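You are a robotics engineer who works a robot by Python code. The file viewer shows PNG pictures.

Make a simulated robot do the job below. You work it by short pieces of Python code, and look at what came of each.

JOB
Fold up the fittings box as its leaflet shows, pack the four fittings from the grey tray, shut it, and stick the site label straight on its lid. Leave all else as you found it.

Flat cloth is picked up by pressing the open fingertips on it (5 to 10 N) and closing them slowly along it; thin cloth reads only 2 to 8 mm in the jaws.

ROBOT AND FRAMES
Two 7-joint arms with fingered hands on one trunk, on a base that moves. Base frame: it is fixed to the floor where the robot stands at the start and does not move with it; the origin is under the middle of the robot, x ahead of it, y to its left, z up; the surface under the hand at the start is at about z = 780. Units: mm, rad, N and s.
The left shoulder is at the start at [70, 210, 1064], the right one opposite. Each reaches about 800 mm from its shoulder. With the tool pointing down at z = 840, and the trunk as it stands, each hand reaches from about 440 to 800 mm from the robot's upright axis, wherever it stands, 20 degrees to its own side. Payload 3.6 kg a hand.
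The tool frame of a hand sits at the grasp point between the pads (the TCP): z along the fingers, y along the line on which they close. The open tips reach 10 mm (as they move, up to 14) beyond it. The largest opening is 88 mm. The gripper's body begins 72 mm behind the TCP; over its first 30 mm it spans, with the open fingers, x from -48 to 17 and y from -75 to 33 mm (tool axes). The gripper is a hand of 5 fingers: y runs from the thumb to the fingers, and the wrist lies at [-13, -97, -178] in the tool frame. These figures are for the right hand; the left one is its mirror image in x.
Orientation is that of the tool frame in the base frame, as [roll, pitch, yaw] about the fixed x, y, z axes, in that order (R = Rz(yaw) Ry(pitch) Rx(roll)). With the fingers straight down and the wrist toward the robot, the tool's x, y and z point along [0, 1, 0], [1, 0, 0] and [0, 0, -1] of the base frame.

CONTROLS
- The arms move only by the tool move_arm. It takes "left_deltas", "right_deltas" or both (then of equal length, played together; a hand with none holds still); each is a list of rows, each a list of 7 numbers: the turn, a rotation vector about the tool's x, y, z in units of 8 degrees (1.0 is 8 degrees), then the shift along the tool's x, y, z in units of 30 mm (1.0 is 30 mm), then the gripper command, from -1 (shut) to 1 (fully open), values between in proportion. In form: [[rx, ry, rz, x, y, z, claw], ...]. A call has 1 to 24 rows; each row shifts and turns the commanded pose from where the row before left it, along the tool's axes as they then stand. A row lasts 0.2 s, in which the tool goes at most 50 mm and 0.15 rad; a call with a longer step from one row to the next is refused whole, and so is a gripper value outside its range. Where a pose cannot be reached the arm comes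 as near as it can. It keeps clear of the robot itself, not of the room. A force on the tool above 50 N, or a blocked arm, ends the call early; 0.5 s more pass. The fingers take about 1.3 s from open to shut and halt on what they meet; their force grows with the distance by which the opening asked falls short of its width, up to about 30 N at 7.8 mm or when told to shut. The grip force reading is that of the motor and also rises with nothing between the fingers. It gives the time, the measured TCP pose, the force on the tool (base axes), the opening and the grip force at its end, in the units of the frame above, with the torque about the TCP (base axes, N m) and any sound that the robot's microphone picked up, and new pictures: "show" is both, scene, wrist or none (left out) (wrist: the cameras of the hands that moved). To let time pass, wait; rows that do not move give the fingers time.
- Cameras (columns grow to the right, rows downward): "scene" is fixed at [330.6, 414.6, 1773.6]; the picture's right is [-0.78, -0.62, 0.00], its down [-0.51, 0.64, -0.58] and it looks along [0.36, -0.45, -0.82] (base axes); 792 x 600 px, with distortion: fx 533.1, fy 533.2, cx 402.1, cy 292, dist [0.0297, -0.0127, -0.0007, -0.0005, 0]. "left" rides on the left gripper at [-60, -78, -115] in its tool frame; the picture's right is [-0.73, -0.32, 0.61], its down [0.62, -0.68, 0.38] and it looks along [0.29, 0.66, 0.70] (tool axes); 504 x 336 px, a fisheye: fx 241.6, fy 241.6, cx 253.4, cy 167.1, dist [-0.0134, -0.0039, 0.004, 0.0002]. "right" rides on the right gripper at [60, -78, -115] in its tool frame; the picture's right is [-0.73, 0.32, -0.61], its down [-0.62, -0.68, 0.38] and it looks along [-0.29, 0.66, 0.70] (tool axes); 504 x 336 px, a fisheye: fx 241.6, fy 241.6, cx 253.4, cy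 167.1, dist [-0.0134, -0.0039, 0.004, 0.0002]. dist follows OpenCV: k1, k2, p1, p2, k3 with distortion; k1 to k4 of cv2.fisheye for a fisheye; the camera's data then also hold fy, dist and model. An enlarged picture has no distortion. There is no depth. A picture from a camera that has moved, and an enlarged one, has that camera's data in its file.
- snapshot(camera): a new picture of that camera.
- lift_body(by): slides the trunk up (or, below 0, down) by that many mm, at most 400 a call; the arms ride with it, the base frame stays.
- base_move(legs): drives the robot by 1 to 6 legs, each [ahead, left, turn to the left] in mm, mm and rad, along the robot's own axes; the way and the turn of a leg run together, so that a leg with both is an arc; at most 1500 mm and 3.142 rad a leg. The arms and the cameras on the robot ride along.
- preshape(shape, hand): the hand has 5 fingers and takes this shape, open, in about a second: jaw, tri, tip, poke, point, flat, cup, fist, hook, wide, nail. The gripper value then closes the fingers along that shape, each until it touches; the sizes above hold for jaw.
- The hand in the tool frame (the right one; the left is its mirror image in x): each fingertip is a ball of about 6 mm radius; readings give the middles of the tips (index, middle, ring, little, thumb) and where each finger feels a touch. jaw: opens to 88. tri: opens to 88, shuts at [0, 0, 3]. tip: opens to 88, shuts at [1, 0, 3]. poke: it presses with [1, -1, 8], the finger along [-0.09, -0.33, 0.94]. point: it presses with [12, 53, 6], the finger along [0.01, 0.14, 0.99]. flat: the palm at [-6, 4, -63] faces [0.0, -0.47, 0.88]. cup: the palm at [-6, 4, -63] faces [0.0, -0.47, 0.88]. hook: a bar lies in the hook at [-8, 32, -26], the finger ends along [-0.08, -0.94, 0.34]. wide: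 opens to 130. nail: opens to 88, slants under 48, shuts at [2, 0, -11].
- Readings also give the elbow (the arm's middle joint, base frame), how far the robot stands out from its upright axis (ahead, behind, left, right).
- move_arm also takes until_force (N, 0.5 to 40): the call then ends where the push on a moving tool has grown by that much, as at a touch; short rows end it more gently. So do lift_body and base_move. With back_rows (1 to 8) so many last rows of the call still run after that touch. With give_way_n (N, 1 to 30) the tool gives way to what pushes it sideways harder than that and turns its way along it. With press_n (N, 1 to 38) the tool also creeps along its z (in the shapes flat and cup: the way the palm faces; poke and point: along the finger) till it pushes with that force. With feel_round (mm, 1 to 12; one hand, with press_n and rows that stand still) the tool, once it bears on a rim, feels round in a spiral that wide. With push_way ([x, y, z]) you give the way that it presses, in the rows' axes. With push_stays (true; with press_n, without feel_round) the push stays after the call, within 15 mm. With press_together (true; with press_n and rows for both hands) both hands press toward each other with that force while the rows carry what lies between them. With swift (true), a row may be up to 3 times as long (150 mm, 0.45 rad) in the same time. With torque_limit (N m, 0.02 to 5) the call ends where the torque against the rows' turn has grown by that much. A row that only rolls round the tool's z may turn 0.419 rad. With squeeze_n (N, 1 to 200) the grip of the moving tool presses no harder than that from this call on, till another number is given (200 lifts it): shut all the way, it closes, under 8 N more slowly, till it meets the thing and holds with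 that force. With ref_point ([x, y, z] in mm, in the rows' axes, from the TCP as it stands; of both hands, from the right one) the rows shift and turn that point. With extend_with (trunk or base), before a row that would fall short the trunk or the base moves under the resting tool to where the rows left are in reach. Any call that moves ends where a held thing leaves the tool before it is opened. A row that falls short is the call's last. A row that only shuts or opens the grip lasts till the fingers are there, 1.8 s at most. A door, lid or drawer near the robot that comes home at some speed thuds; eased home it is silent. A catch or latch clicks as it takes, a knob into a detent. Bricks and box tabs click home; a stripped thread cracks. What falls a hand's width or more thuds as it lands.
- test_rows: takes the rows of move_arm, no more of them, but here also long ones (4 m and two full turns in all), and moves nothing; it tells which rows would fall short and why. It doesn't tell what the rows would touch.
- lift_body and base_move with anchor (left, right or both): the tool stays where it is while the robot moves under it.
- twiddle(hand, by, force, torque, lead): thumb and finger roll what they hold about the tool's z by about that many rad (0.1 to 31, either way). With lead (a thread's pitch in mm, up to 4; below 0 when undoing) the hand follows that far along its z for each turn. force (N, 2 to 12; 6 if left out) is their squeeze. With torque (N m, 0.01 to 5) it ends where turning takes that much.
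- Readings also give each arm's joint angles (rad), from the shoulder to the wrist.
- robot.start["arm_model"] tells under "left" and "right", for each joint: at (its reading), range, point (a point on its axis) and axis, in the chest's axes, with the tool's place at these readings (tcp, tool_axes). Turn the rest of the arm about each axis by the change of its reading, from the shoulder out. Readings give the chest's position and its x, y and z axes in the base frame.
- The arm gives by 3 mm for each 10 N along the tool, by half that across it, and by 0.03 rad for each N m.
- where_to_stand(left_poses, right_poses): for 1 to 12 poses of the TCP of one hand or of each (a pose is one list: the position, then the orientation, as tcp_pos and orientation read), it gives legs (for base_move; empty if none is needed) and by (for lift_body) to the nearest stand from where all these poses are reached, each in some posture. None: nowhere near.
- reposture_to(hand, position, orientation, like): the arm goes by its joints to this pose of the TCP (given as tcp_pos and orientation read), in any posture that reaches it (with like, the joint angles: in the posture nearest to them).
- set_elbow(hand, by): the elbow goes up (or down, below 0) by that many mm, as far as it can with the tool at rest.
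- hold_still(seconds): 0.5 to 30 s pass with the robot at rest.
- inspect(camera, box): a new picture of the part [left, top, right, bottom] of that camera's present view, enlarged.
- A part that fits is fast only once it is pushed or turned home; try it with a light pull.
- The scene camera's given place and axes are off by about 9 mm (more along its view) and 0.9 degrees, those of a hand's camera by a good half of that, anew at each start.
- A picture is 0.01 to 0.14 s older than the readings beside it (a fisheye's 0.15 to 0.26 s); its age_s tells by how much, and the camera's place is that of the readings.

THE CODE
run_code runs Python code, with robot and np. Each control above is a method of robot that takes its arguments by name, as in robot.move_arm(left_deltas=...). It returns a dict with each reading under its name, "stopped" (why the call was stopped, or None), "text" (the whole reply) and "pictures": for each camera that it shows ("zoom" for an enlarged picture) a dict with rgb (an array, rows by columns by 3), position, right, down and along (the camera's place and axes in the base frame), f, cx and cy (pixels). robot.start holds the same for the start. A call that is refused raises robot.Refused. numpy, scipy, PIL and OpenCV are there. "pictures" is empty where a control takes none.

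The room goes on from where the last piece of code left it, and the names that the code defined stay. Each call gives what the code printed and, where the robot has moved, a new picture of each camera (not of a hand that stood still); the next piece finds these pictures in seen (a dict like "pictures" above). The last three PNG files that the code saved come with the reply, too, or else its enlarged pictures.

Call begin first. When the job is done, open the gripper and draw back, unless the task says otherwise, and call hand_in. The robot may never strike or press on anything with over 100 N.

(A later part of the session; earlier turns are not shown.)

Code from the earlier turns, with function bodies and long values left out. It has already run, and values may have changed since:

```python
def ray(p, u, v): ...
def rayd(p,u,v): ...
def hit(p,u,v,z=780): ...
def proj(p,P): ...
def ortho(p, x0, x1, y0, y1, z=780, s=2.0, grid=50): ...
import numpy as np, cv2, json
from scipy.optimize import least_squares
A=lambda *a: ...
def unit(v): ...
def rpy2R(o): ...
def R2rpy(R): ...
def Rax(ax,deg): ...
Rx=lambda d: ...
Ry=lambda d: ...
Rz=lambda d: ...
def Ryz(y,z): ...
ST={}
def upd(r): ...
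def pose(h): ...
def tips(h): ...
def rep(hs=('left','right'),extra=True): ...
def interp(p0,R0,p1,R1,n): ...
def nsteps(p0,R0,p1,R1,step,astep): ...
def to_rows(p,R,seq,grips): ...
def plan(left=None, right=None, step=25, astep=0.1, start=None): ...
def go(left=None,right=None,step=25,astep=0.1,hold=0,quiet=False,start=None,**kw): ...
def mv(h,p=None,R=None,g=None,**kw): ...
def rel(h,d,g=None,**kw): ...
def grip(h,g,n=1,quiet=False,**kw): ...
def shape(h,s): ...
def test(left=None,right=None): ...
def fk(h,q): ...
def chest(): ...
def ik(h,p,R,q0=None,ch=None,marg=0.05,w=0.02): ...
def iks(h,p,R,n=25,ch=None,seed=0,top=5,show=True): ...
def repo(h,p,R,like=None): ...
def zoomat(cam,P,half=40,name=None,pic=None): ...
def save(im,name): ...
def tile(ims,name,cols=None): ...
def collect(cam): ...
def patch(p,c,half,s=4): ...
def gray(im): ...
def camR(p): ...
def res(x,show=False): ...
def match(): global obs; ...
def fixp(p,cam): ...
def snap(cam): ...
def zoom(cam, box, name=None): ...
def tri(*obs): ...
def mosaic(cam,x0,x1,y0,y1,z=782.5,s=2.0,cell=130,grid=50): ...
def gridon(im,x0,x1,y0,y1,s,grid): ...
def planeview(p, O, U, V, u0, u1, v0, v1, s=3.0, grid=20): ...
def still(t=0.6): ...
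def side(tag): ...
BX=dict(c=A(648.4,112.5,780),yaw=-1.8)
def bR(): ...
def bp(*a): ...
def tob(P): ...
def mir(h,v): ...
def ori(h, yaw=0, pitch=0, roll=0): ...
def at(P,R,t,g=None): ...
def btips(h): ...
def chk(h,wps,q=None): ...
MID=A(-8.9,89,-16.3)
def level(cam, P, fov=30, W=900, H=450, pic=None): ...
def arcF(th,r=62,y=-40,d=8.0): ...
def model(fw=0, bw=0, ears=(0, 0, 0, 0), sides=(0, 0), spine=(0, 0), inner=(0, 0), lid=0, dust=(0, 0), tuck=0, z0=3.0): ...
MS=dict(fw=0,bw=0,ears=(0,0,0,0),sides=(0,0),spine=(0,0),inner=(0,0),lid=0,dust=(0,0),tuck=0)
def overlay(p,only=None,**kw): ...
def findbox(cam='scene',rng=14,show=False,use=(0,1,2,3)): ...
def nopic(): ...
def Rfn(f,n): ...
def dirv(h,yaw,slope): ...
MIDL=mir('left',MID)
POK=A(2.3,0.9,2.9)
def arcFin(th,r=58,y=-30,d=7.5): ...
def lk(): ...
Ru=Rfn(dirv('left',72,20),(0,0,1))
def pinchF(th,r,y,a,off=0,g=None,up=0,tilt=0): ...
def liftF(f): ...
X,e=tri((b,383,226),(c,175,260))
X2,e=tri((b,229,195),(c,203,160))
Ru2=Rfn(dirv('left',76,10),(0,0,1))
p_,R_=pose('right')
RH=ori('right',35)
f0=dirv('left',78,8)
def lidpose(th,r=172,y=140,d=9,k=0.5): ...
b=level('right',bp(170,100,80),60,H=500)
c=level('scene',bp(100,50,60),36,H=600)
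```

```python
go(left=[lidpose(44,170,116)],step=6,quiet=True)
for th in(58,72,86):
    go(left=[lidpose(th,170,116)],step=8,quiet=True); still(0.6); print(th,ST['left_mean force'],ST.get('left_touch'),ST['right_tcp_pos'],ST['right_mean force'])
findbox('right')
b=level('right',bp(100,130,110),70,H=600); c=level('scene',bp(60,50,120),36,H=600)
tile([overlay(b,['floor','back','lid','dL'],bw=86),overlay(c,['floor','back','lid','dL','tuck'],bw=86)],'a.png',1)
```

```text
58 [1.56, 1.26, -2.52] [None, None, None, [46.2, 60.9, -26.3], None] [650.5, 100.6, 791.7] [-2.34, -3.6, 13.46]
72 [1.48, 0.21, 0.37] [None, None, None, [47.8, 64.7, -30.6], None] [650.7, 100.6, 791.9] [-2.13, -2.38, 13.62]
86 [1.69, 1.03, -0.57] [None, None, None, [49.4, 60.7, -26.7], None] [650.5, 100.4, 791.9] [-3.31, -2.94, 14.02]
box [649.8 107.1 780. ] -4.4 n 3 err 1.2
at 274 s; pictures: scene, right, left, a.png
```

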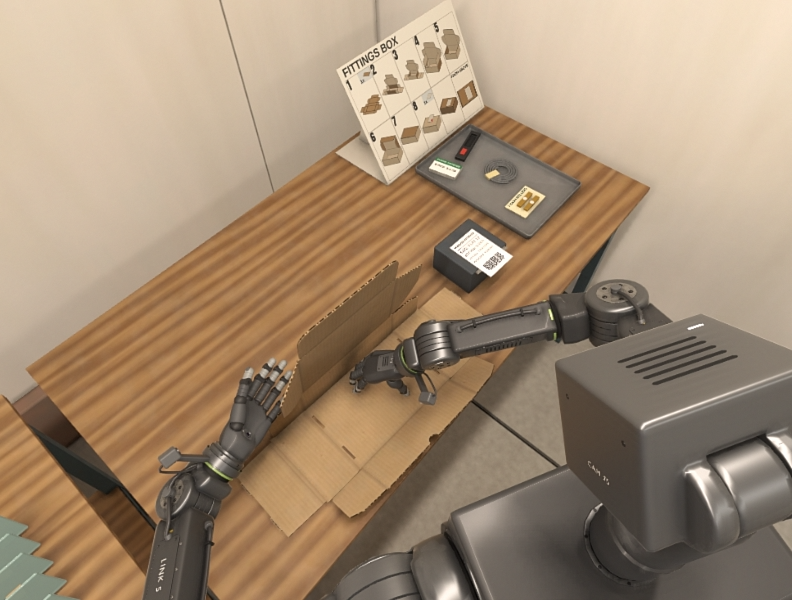

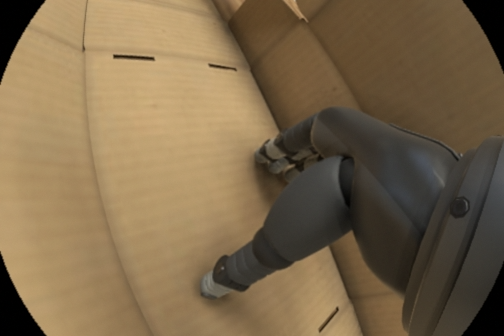

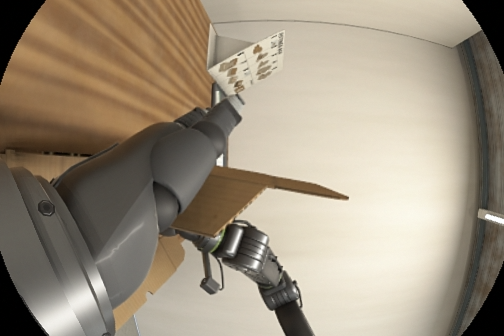

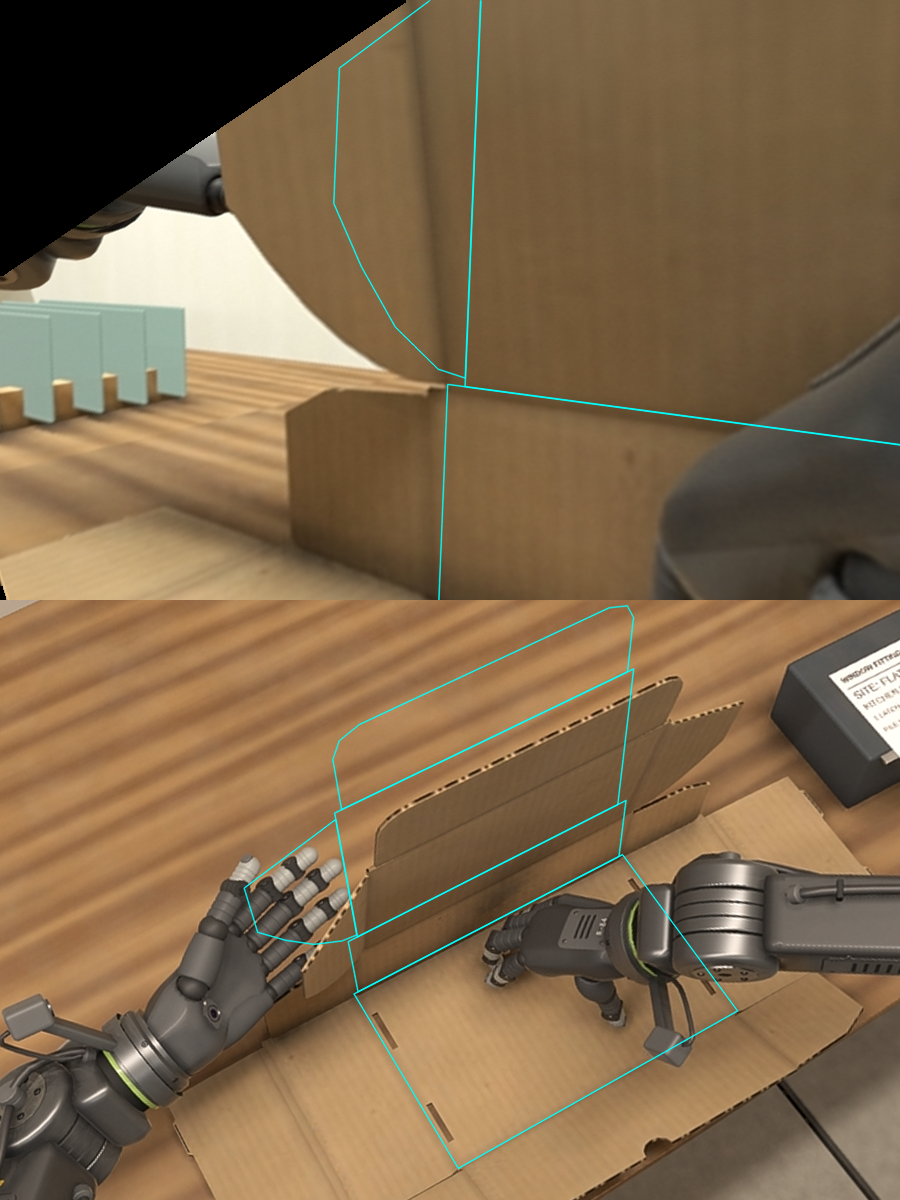

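```python
lib7=r'''
def mpts(S):
    o,_=model(**S); return o
def fit(obs,free,setit=True,pose_free=False):
    # obs: (pic,u,v,panel,vertex); free: names such as 'bw', 'ears2', 'dust0'
    def mk(x):
        S={k:(list(v) if isinstance(v,(tuple,list)) else v) for k,v in MS.items()}
        for n,val in zip(free,x):
            if n[-1].isdigit(): S[n[:-1]][int(n[-1])]=float(val)
            else: S[n]=float(val)
        return S
    x0=[MS[n[:-1]][int(n[-1])] if n[-1].isdigit() else MS[n] for n in free]+([0,0,0] if pose_free else [])
    def f(x):
        o=mpts(mk(x)); out=[]; c=BX['c'].copy(); R=bR()
        if pose_free: c=c+A(x[-3],x[-2],0); R=Rz(BX['yaw']+x[-1])
        for p,u,v,pn,vi in obs:
            w=c+R@o[pn][vi]-p['position']; d=rayd(p,u,v); out+=list(w-d*(w@d))
        return np.r_[out,0.002*(A(x)-A(x0))]
    s=least_squares(f,A(x0)); print({n:round(float(v),1) for n,v in zip(list(free)+['dx','dy','dyaw'],s.x)},'res',np.round(np.linalg.norm(s.fun[:3*len(obs)].reshape(-1,3),axis=1),1))
    if setit:
        MS.update(mk(s.x))
        if pose_free: BX['c']=BX['c']+A(s.x[-3],s.x[-2],0); BX['yaw']+=s.x[-1]
'''
open('lib7.py','w').write(lib7); exec(lib7)
go(left=[lidpose(t,170,116) for t in(70,55,42)],step=10,quiet=True)
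RH=ori('right',30,18)
go(right=[(bp(0,-10,45),ori('right',35),0),(bp(-15,45,40),RH,-0.9),(bp(-15,45,14),RH)],step=10,quiet=True)
grip('right',-0.9,n=8,press_n=14,push_stays=True); still(0.5); print(btips('right'))
findbox('scene')
MS.update(fw=25,bw=62,dust=[20,0])
b=level('left',bp(150,100,150),90,H=600); c=level('scene',bp(80,30,100),36,H=600)
tile([overlay(b,['back','lid','dL','tuck']),overlay(c,['floor','back','lid','dL','tuck','dR','eBR'])],'a.png',1)
```

```text
R p[637.2, 154.6, 794.4] o[2.838, -0.007, 2.019] F[5.7, 0.5, 19.6] w6.6 gf0.0
  > left_mean force: [-0.22, 0.07, 0.13]
  > right_mean force: [3.68, 0.36, 15.68]
  > right_still pressing with: 14
  > right_touch: [-, -, -, -, [4.1, -8.6, 8.2]]
  > right joints allow a turn about the tool's z of: [1.047, -2.269]
[[-10.2  55.5  12.9]
 [ -4.   43.2  14.4]
 [  3.1  31.6  15.6]
 [  7.3  18.4  27. ]
 [-22.1  43.6  11.5]]
box [648.3 108.  780. ] -4.34 n 3 err 0.1
at 285 s; pictures: scene, right, left, a.png
```

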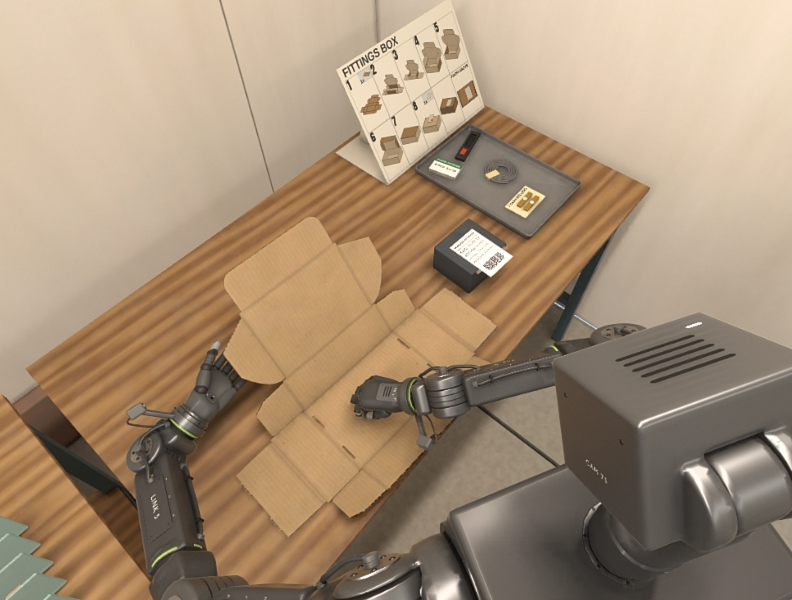

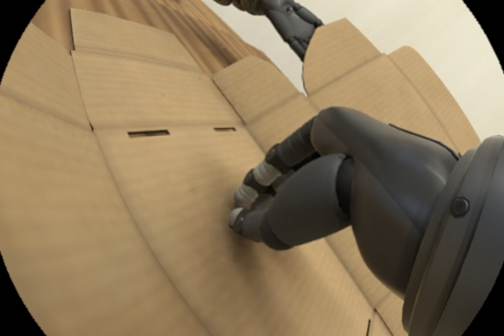

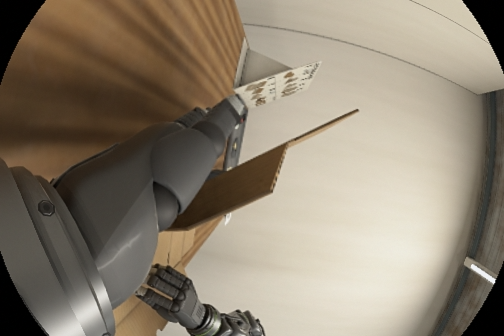

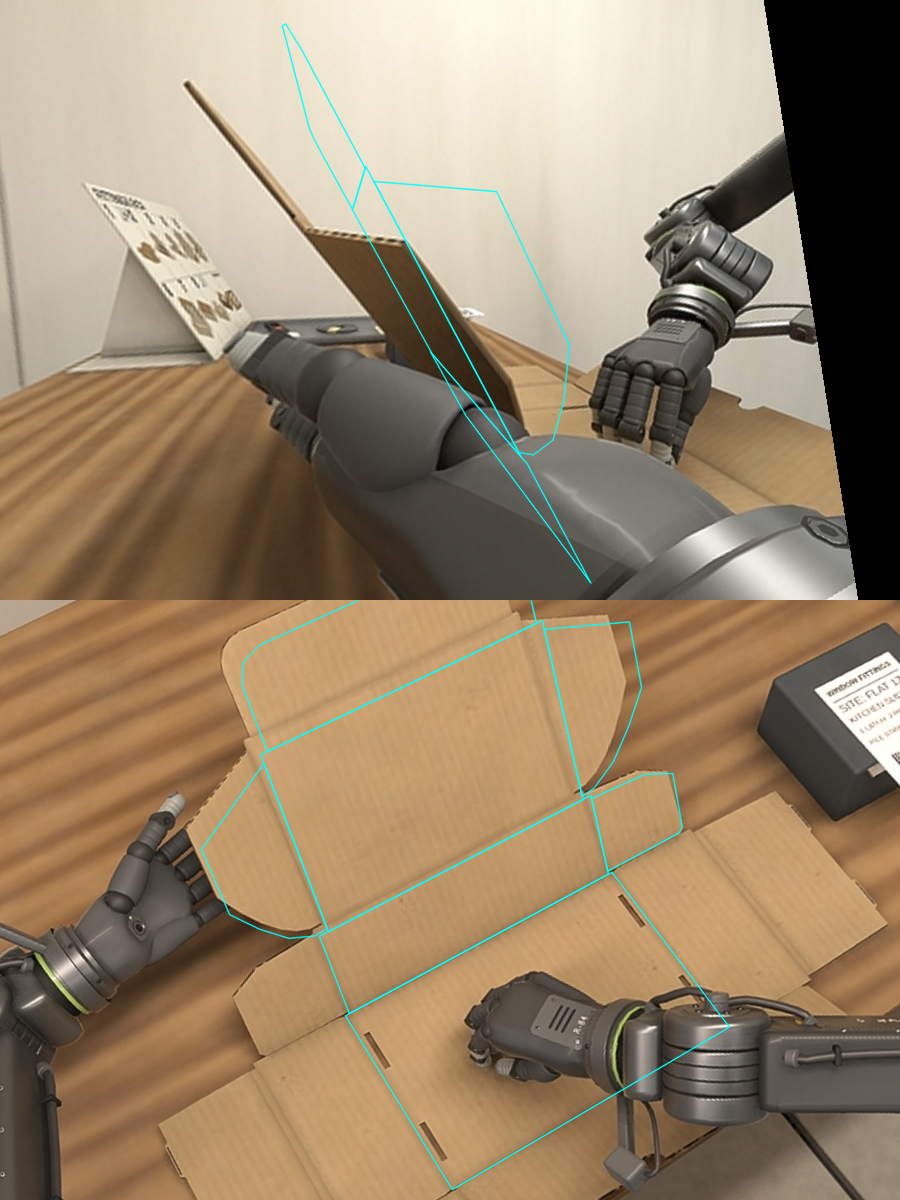

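```python
fit([(c,246,138,'lid',2),(c,520,13,'lid',1),(c,608,15,'dR',5),(c,186,232,'dL',5),(b,308,227,'lid',2),(b,402,241,'dL',5),(c,315,330,'back',2),(c,586,195,'back',1)],['bw','lid','dust0','dust1'])
go(left=[lidpose(t,165,112) for t in(55,70,85)],step=10,quiet=True)
for th in(100,112):
    go(left=[lidpose(th,165,112)],step=8,quiet=True); still(0.6); print(th,ST['left_mean force'],ST.get('left_touch'),ST['right_tcp_pos'],ST['right_mean force'],ST.get('right_touch'))
MS.update(bw=117,lid=8,dust=[45,0])
b=level('left',bp(20,100,120),90,H=600); c=level('scene',bp(20,30,100),36,H=600)
tile([overlay(b,['back','lid','dL','tuck']),overlay(c,['floor','back','lid','dL','tuck','dR','eBR'])],'a.png',1)
```

```text
{'bw': 58.5, 'lid': -7.5, 'dust0': 16.7, 'dust1': -0.6} res [2.  1.8 1.  2.7 8.6 1.4 2.6 2. ]
100 [1.33, 0.59, -0.51] [None, None, None, [49.6, 61.8, -27.9], None] [635.0, 155.5, 794.4] [3.02, 1.29, 17.13] [None, None, None, None, [2.9, -8.9, 8.5]]
112 [1.32, 1.18, 0.25] [None, None, None, [50.2, 63.3, -28.4], None] [635.0, 155.4, 794.4] [0.87, 1.31, 15.75] [None, None, None, None, [3.4, -9.4, 9.1]]
at 294 s; pictures: scene, left, a.png
```

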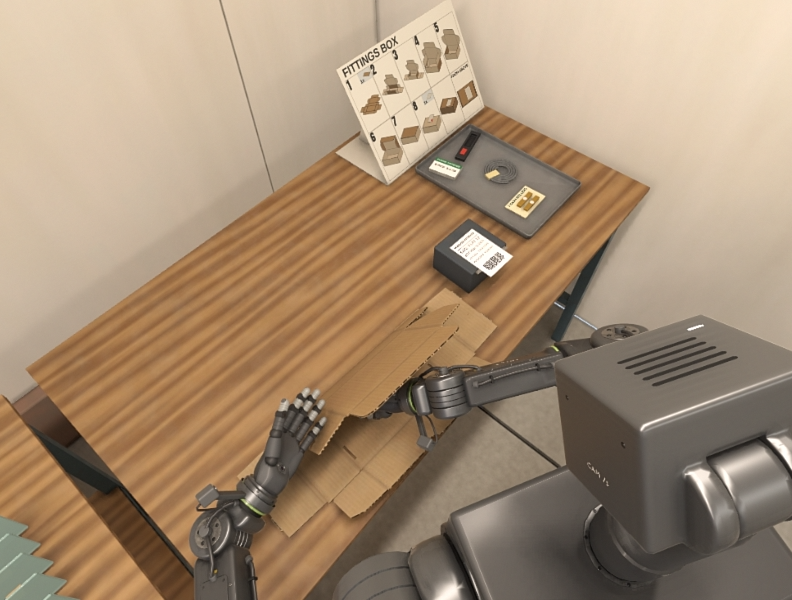

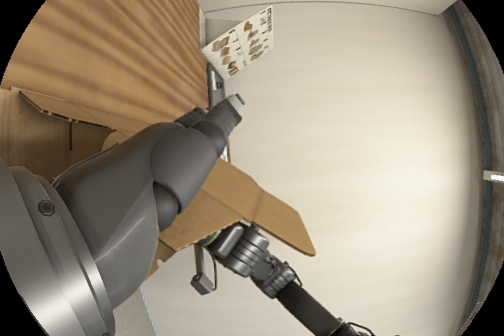

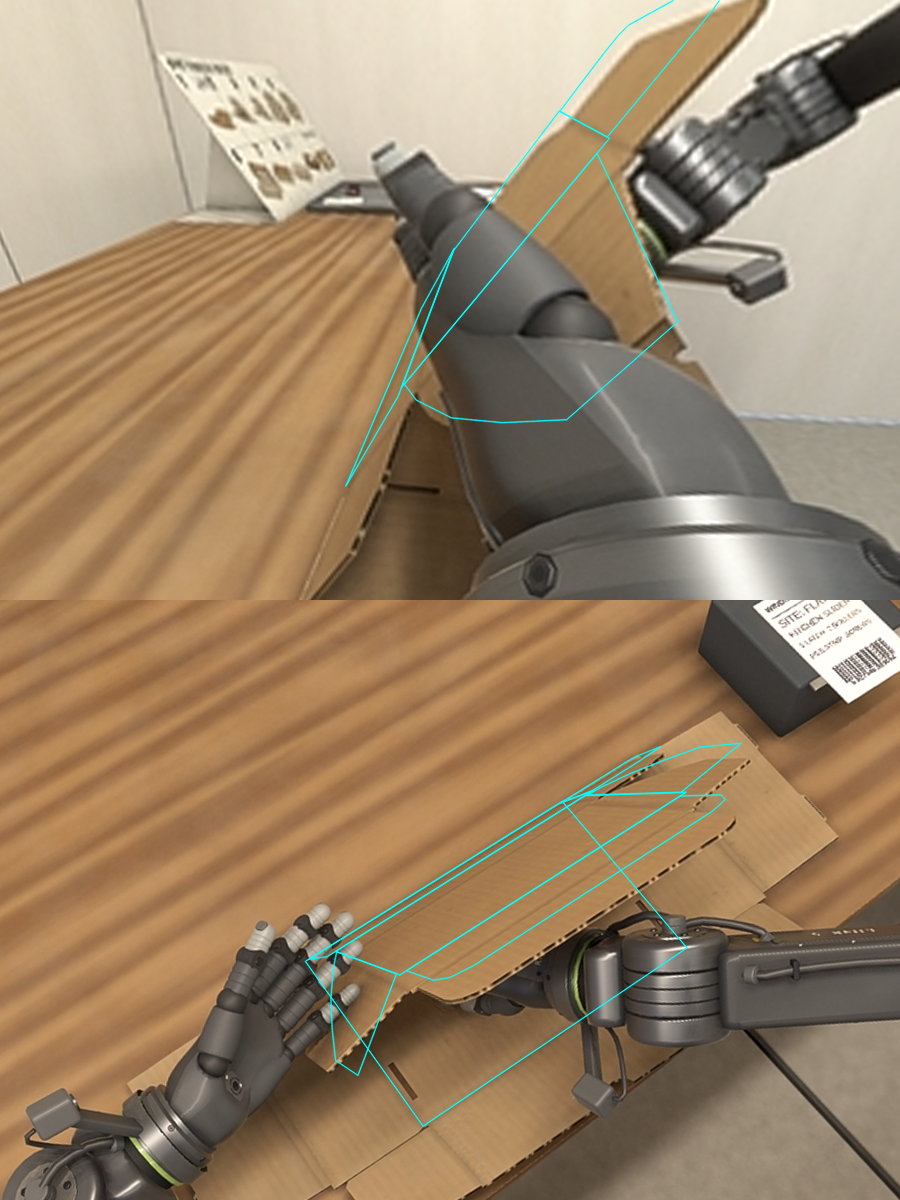

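```python
go(left=[lidpose(t,165,112) for t in(100,85,68)],step=10,quiet=True); still(1.0)
MS.update(bw=90,lid=0,dust=[20,0]); findbox('right')
b=level('left',bp(80,100,130),90,H=600); c=level('scene',bp(60,30,120),36,H=600)
tile([overlay(b,['back','lid','dL','tuck']),overlay(c,['floor','back','lid','dL','tuck','dR','eBR'])],'a.png',1)
```

```text
box [645.5 106.  780. ] -4.36 n 3 err 0.7
at 298 s; pictures: scene, left, a.png
```

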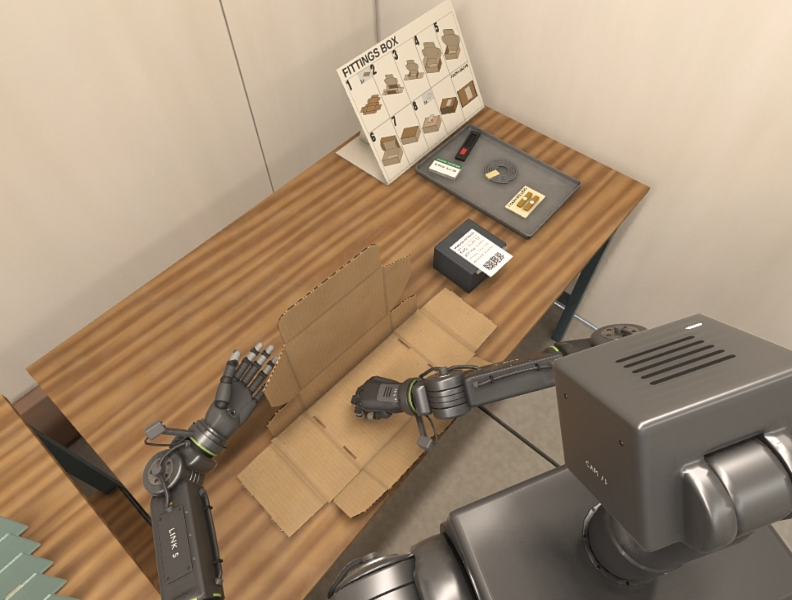

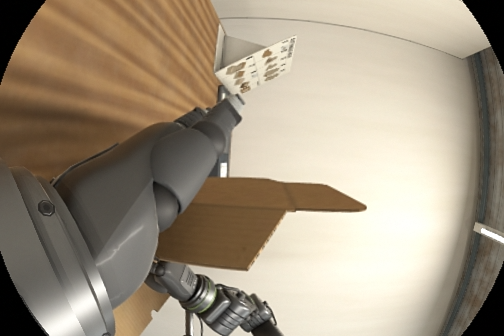

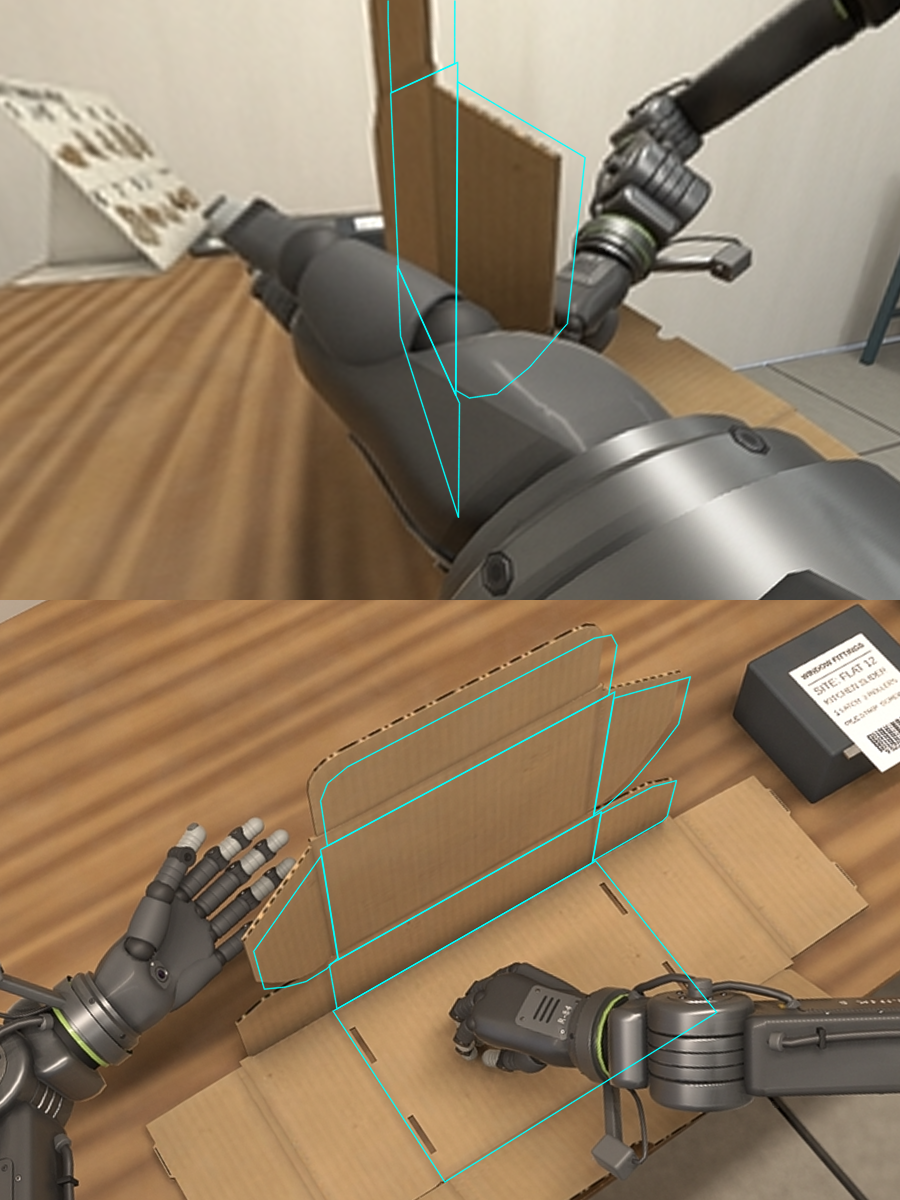

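```python
MS.update(bw=88.5,lid=-1,dust=[20,0])
w=lidpose(68,165,112)
go(left=[(w[0]+bR()@A(0,100,20),w[1]),(w[0]+bR()@A(-60,130,130),w[1])],step=20,quiet=True)
go(right=[(bp(-20,40,50),RH),(bp(-70,-60,110),ori('right',25,15))],step=15,quiet=True)
rep()
RL=ori('left',60)
o=iks('left',bp(-60,270,240),RL,n=15)
chk('left',[(bp(-60,270,240),RL),(bp(-20,60,120),RL),(bp(0,10,12),RL)],[1.6,1.0,-1.8,2.0,1.4,-0.8,0.3])
```

```text
L p[700.9, 389.6, 1116.6] o[-0.654, 0.761, -2.923] F[-0.1, -0.5, -0.1] w80.5 gf0.0
R p[572.8, 51.2, 884.7] o[2.882, 0.005, 1.924] F[0.6, -0.5, -0.8] w3.4 gf0.1
  > right joints allow a turn about the tool's z of: [0.524, -0.698]
left none
[1.8, 2.04, -1.62, 2.46, 1.82, -1.13, -0.21] err 14.5 4.1 marg 0.05 elb [ 413.  698. 1147.] wr [ 603.  482. 1199.]
[1.26, 1.12, -1.61, 2.34, 0.79, -0.95, 0.82] err 0.0 0.0 marg 0.17 elb [ 628.  548. 1124.] wr [ 600.  260. 1078.]
[1.06, 0.86, -1.66, 2.0, 0.55, -0.81, 0.88] err 0.0 0.0 marg 0.51 elb [ 638.  485. 1063.] wr [616. 209. 970.]
at 305 s; pictures: scene, right, left
```

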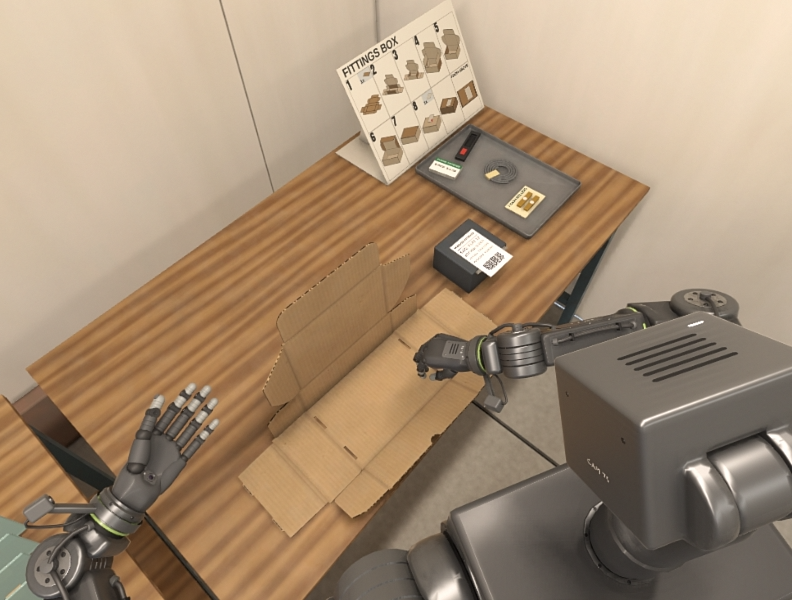

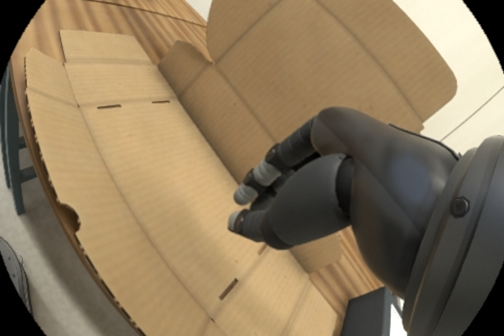

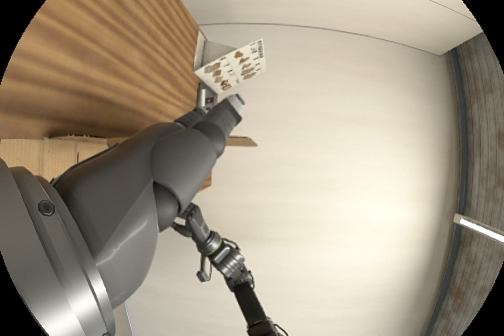

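```python
lib8=r'''
def drive(x,y,hd,**kw):
    x0,y0,h0=ST['robot x, y, heading']; dh=np.radians(hd)-h0
    d=Rz(-np.degrees(h0+dh/2))@A(x-x0,y-y0,0); k=np.sinc(dh/2/np.pi)
    r=upd(robot.base_move(legs=[[float(d[0]/k),float(d[1]/k),float(dh)]],**kw)); print('base',ST['robot x, y, heading'],ST['stopped']); return r
def trunk(z,**kw):
    r=upd(robot.lift_body(by=float(z-ST['chest position'][2]),**kw)); print('chest',ST['chest position'],ST['stopped']); return r
def safe(left=None,right=None,**kw):
    t=test(left=left,right=right)
    if 'every row' not in t: print('NOT MOVED:',t); raise RuntimeError('reach')
    return go(left=left,right=right,**kw)
def nopic(): save(np.zeros((4,4,3),np.uint8),'z.png')
'''
open('lib8.py','w').write(lib8); exec(lib8)
trunk(1205); drive(130,108,0); shape('left','jaw')
print(pose('left')[0],ST['left_joint angles'])
repo('left',A(560,400,1040),ori('left',30),[1.6,1.0,-1.8,2.1,1.2,-0.9,0.5])
```

```text
chest [205.4, 245.0, 1202.1] None
base [129.8, 107.6, -0.002] None
[ 492.2  482.8 1148.3] [-0.614, 0.923, 0.742, 1.848, -0.342, 1.18, -2.272]
ik [1.73, 1.53, -1.67, 2.21, 1.55, -0.97, 0.1] 0.0 0.0
L p[560.4, 399.6, 1040.1] o[3.141, -0.002, 0.974] F[-0.1, 0.3, -1.2] w79.4 gf0.0
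[1.084, 1.531, -1.028, 2.22, 1.522, -0.983, 0.105]
at 314 s; pictures: scene, right, left
```

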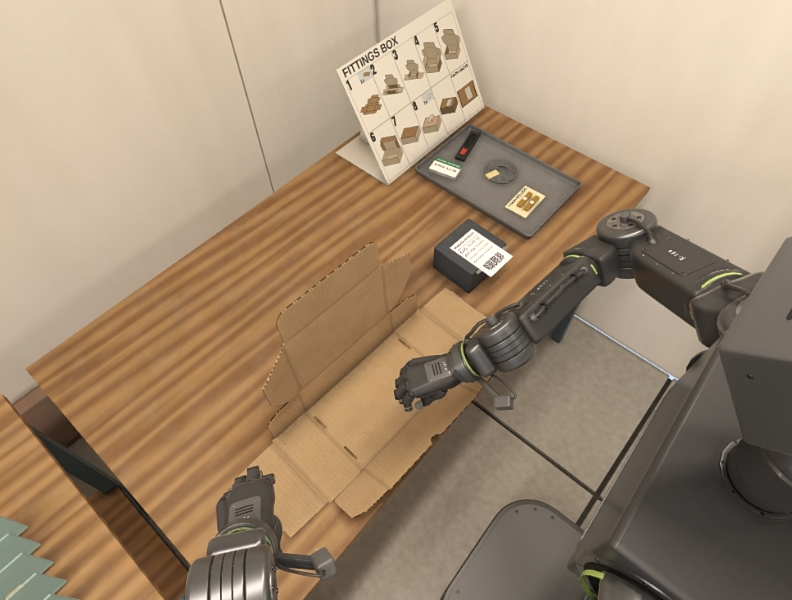

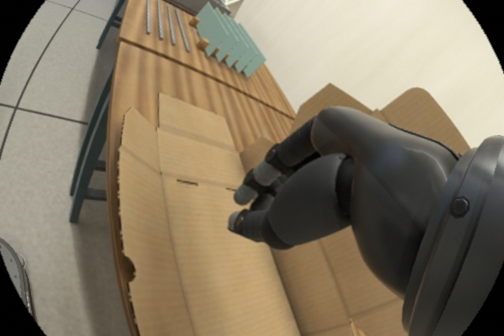

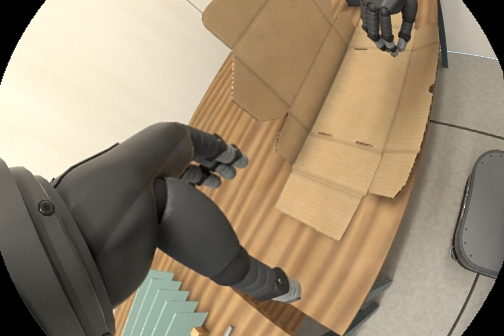

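```python
shape('right','flat'); still(0.5); findbox('left'); 
Rf=ori('right',18,18)
safe(right=[at(bp(-80,-40,90),Rf,MID),at(bp(-170,-45,65),Rf,MID),at(bp(-175,-45,12),Rf,MID)],step=20,quiet=True)
RL=ori('left',60)
safe(left=[(bp(-40,130,150),RL,-0.9),(bp(-5,15,60),RL),(bp(-5,15,16),RL)],step=25,quiet=True)
grip('left',-0.9,n=8,press_n=18,push_stays=True); still(0.5); print(btips('left')); print(btips('right'))
findbox('left'); nopic()
```

```text
box [647.6 103.9 780. ] -4.22 n 3 err 0.4
L p[644.3, 117.9, 791.8] o[3.138, 0.005, 0.441] F[0.4, -0.5, 16.0] w4.0 gf0.0
  > left_mean force: [-0.8, 2.24, 14.85]
  > left_still pressing with: 18
  > left_touch: [[-9.0, 7.6, 9.8], [6.1, 5.4, 8.7], -, -, [-3.0, -8.1, 8.9]]
  > right_mean force: [-0.03, -0.07, 0.0]
  > left joints allow a turn about the tool's z of: [1.222, -1.222]
[[-4.9  5.   9.2]
 [ 7.1 11.5  9.5]
 [20.  16.8 11.1]
 [32.2 22.3 21.5]
 [-7.1 19.3 11.5]]
[[-188.6  -31.7   10.8]
 [-172.9  -45.7   12.8]
 [-175.8  -65.5   14. ]
 [-189.5  -89.5   17.7]
 [-231.1  -19.6   21.6]]
box [649.6 106.9 780. ] -4.39 n 2 err 0.1
at 331 s; pictures: scene, right, left
```

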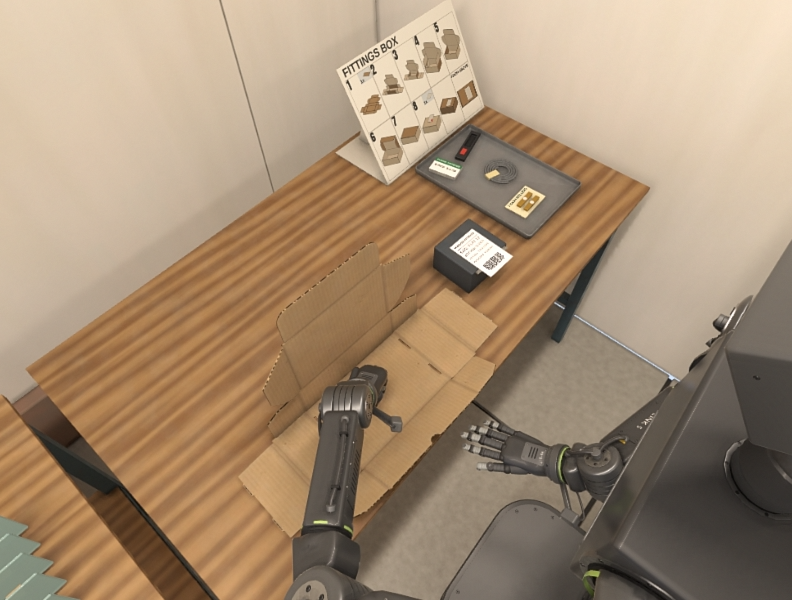

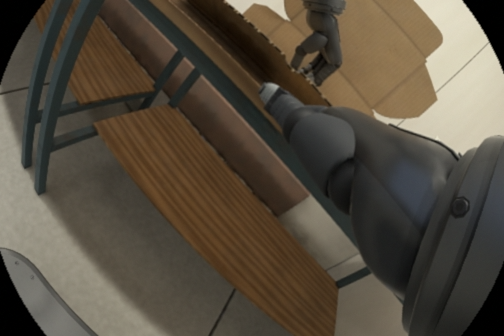

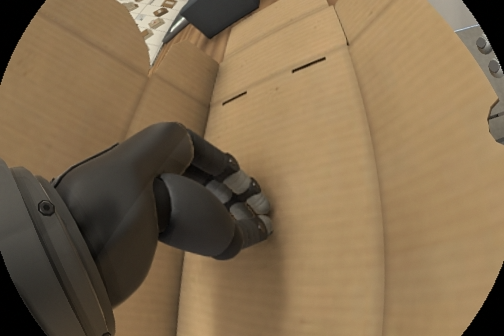

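```python
def arcF(th,r=62,y=-45,d=8.0):
    t=np.radians(th); return bp(-80-r*np.cos(t)-d*np.sin(t),y,2+r*np.sin(t)-d*np.cos(t))
safe(right=[at(bp(-148,-45,14),Rf,MID)]+[at(arcF(t,r),Rf,MID) for t,r in((30,66),(45,65),(60,63),(75,62),(90,62))],step=6,quiet=True); still(0.6); rep(extra=False); print(ST['right_mean force'],ST.get('right_touch'))
safe(right=[at(arcF(t),Rf,MID) for t in(102,114)],step=5,quiet=True); still(0.6); print(ST['right_mean force'],ST.get('right_touch'),ST.get('left_touch'))
c1=level('scene',bp(-60,0,40),26,H=450); i1=overlay(c1,['floor','front','eFL','eFR'],fw=114)
go(right=[at(arcF(t),Rf,MID) for t in(100,85,65)],step=8,quiet=True); still(0.8); findbox('left')
MS['fw']=87
b=level('left',bp(-75,-130,40),60,H=500); c=level('scene',bp(-60,0,40),26,H=450)
tile([i1,overlay(c,['floor','front','eFL','eFR']),overlay(b,['floor','front','eFR'])],'a.png',1)
```

```text
L p[644.1, 117.7, 793.2] o[3.138, 0.005, 0.444] F[-1.0, 1.4, 18.9] w5.4 gf0.1
R p[476.8, 58.5, 800.0] o[2.832, 0.001, 1.808] F[-3.7, 0.8, -1.2] w0.0 gf0.1
[-2.93, 0.23, -1.32] [None, [-13.4, 97.9, -18.2], None, None, None]
[-3.59, -0.3, 0.6] [None, [-11.5, 94.4, -14.7], None, None, None] [[-6.8, 8.9, 9.7], None, None, None, [-3.2, -11.5, 9.9]]
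box [647.7 106.5 780. ] -4.39 n 2 err 0.4
at 342 s; pictures: scene, right, a.png
```

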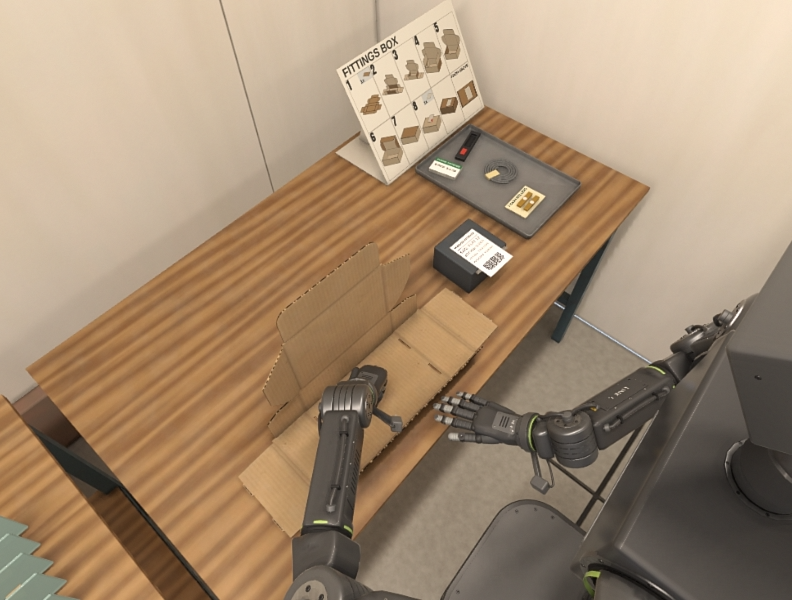

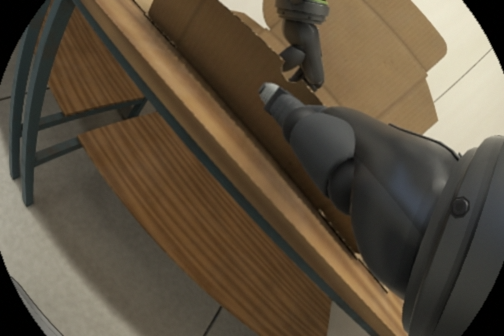

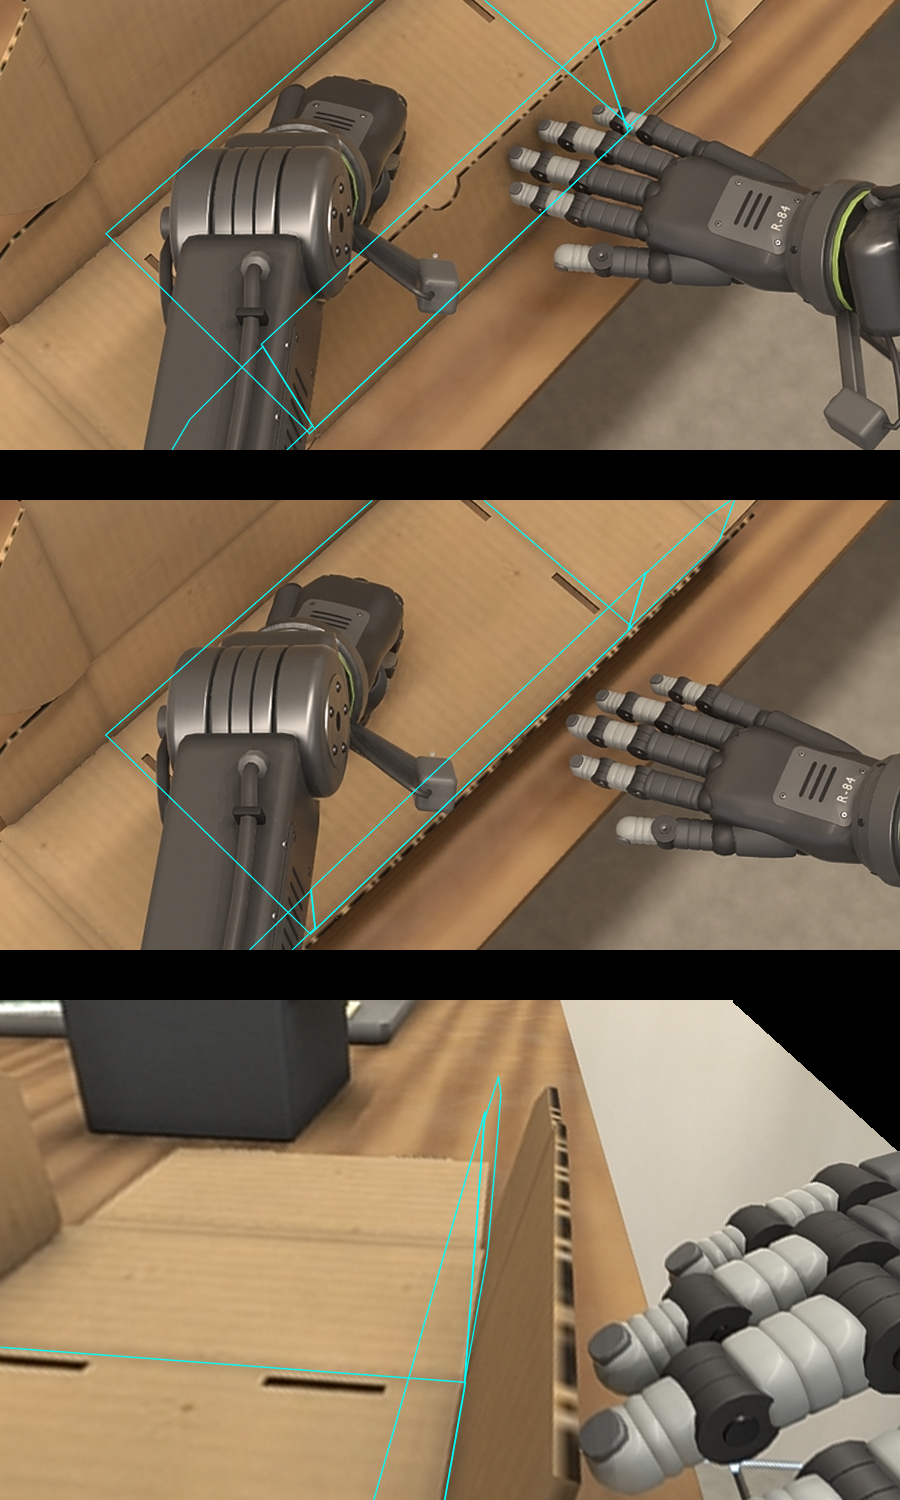

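```python
go(left=[(bp(-3,15,24),RL),(bp(12,10,24),RL),(bp(12,10,14),RL)],step=8,quiet=True)
grip('left',-0.9,n=7,press_n=18,push_stays=True,quiet=True); still(0.5); findbox('left')
def foldF(top):
    safe(right=[at(arcF(t),Rf,MID) for t in(75,90,105,(105+top)/2,top)],step=5,quiet=True); still(0.6); print(ST['right_mean force'],ST.get('right_touch'),ST.get('left_touch'),btips('right')[1])
    c1=level('scene',bp(-60,-40,40),22,H=350); i1=overlay(c1,['floor','front','eFR'],fw=top-7)
    go(right=[at(arcF(t),Rf,MID) for t in(115,100,85,70)],step=8,quiet=True); still(0.8); findbox('left')
    b=level('left',bp(-75,-130,40),60,H=500); c=level('scene',bp(-60,-40,40),22,H=350)
    tile([i1,overlay(c,['floor','front','eFR'],fw=88),overlay(b,['floor','front','eFR'],fw=88)[:350]],'a.png',1); return b,c
b,c=foldF(128)
```

```text
box [647.  107.2 780. ] -4.22 n 2 err 0.1
[-3.35, 0.74, 0.66] [None, [-13.2, 98.6, -21.0], None, None, None] [[-8.4, 9.3, 9.7], None, None, None, [-2.9, -11.9, 9.9]] [-47.1 -46.   63. ]
box [648.3 108.  780. ] -4.39 n 2 err 0.1
at 354 s; pictures: scene, right, left, a.png
```

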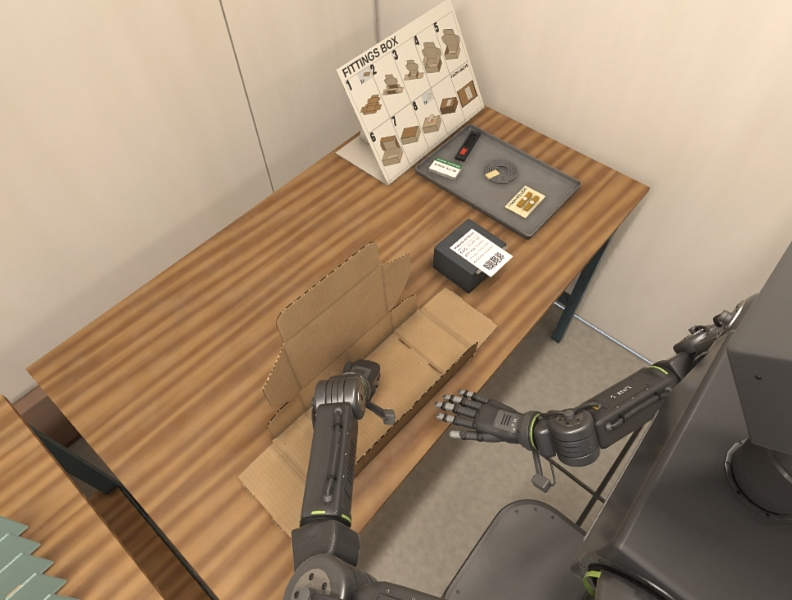

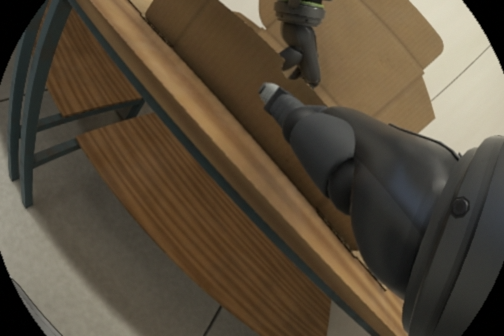

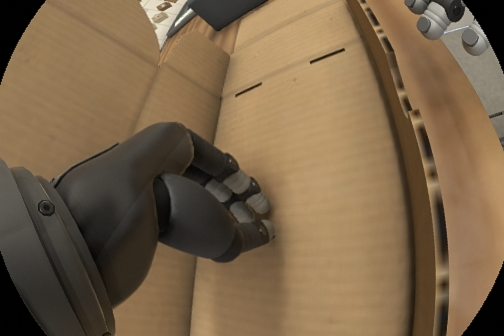

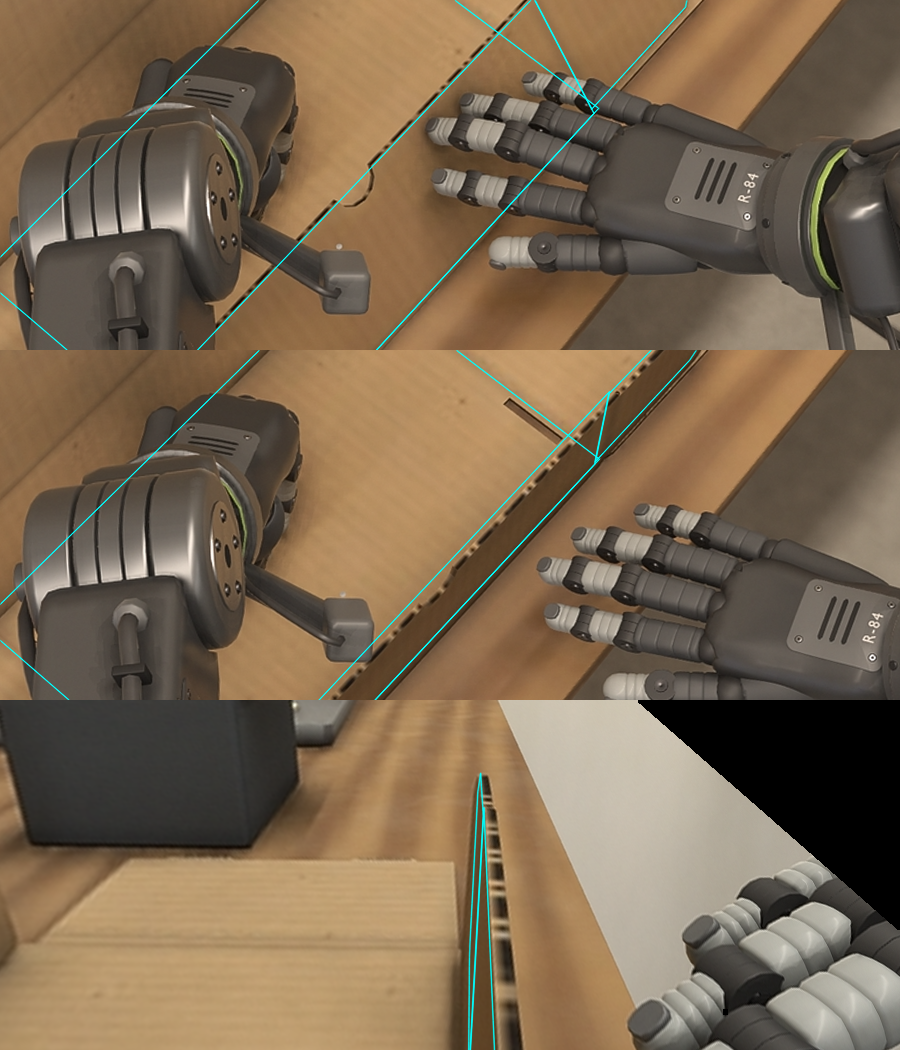

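```python
MS['fw']=88
def earpt(which,phi,r,z,d=8.0):
    sx=-1 if which[0]=='F' else 1; sy=1 if which[1]=='L' else -1; t=np.radians(phi)
    return bp(sx*(81.5-r*np.sin(t)+d*np.cos(t)),sy*(120.5+r*np.cos(t)+d*np.sin(t)),z)
def earF(h,phi,r=52,z=54):
    return at(earpt('F'+h[0].upper(),phi,r,z),ori(h,20+55*min(max(phi,0),120)/120,28),mir(h,POK))
safe(right=[at(bp(-125,-130,60),Rf,MID)],step=15,quiet=True)
shape('right','poke')
w=earF('right',-20)
safe(right=[(w[0]+A(0,0,10),w[1]),w],step=15,quiet=True)
def foldear(h,fn,top,start=-10,back=75):
    safe(**{h:[fn(h,t) for t in np.r_[np.arange(start,top,15),top]]},step=6,quiet=True); still(0.6); print('top',ST[h+'_mean force'],ST.get(h+'_touch'),btips(h)[0])
    go(**{h:[fn(h,t) for t in np.r_[np.arange(top-15,back,-15),back]]},step=8,quiet=True); still(0.8)
foldear('right',earF,127,back=68)
findbox('left')
MS['ears']=[0,90,0,0]
b=level('left',bp(-40,-120,40),55,H=450); c=level('scene',bp(-40,-120,40),16,H=500)
tile([overlay(c,['floor','front','eFR']),overlay(b,['floor','front','eFR'])],'a.png',1)
```

```text
top [0.05, -0.87, 0.19] [[5.2, 3.7, 6.8], None, None, None, None] [-36.8 -93.7  54.9]
box [648.3 107.8 780. ] -4.22 n 2 err 0.1
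at 372 s; pictures: scene, right, a.png
```

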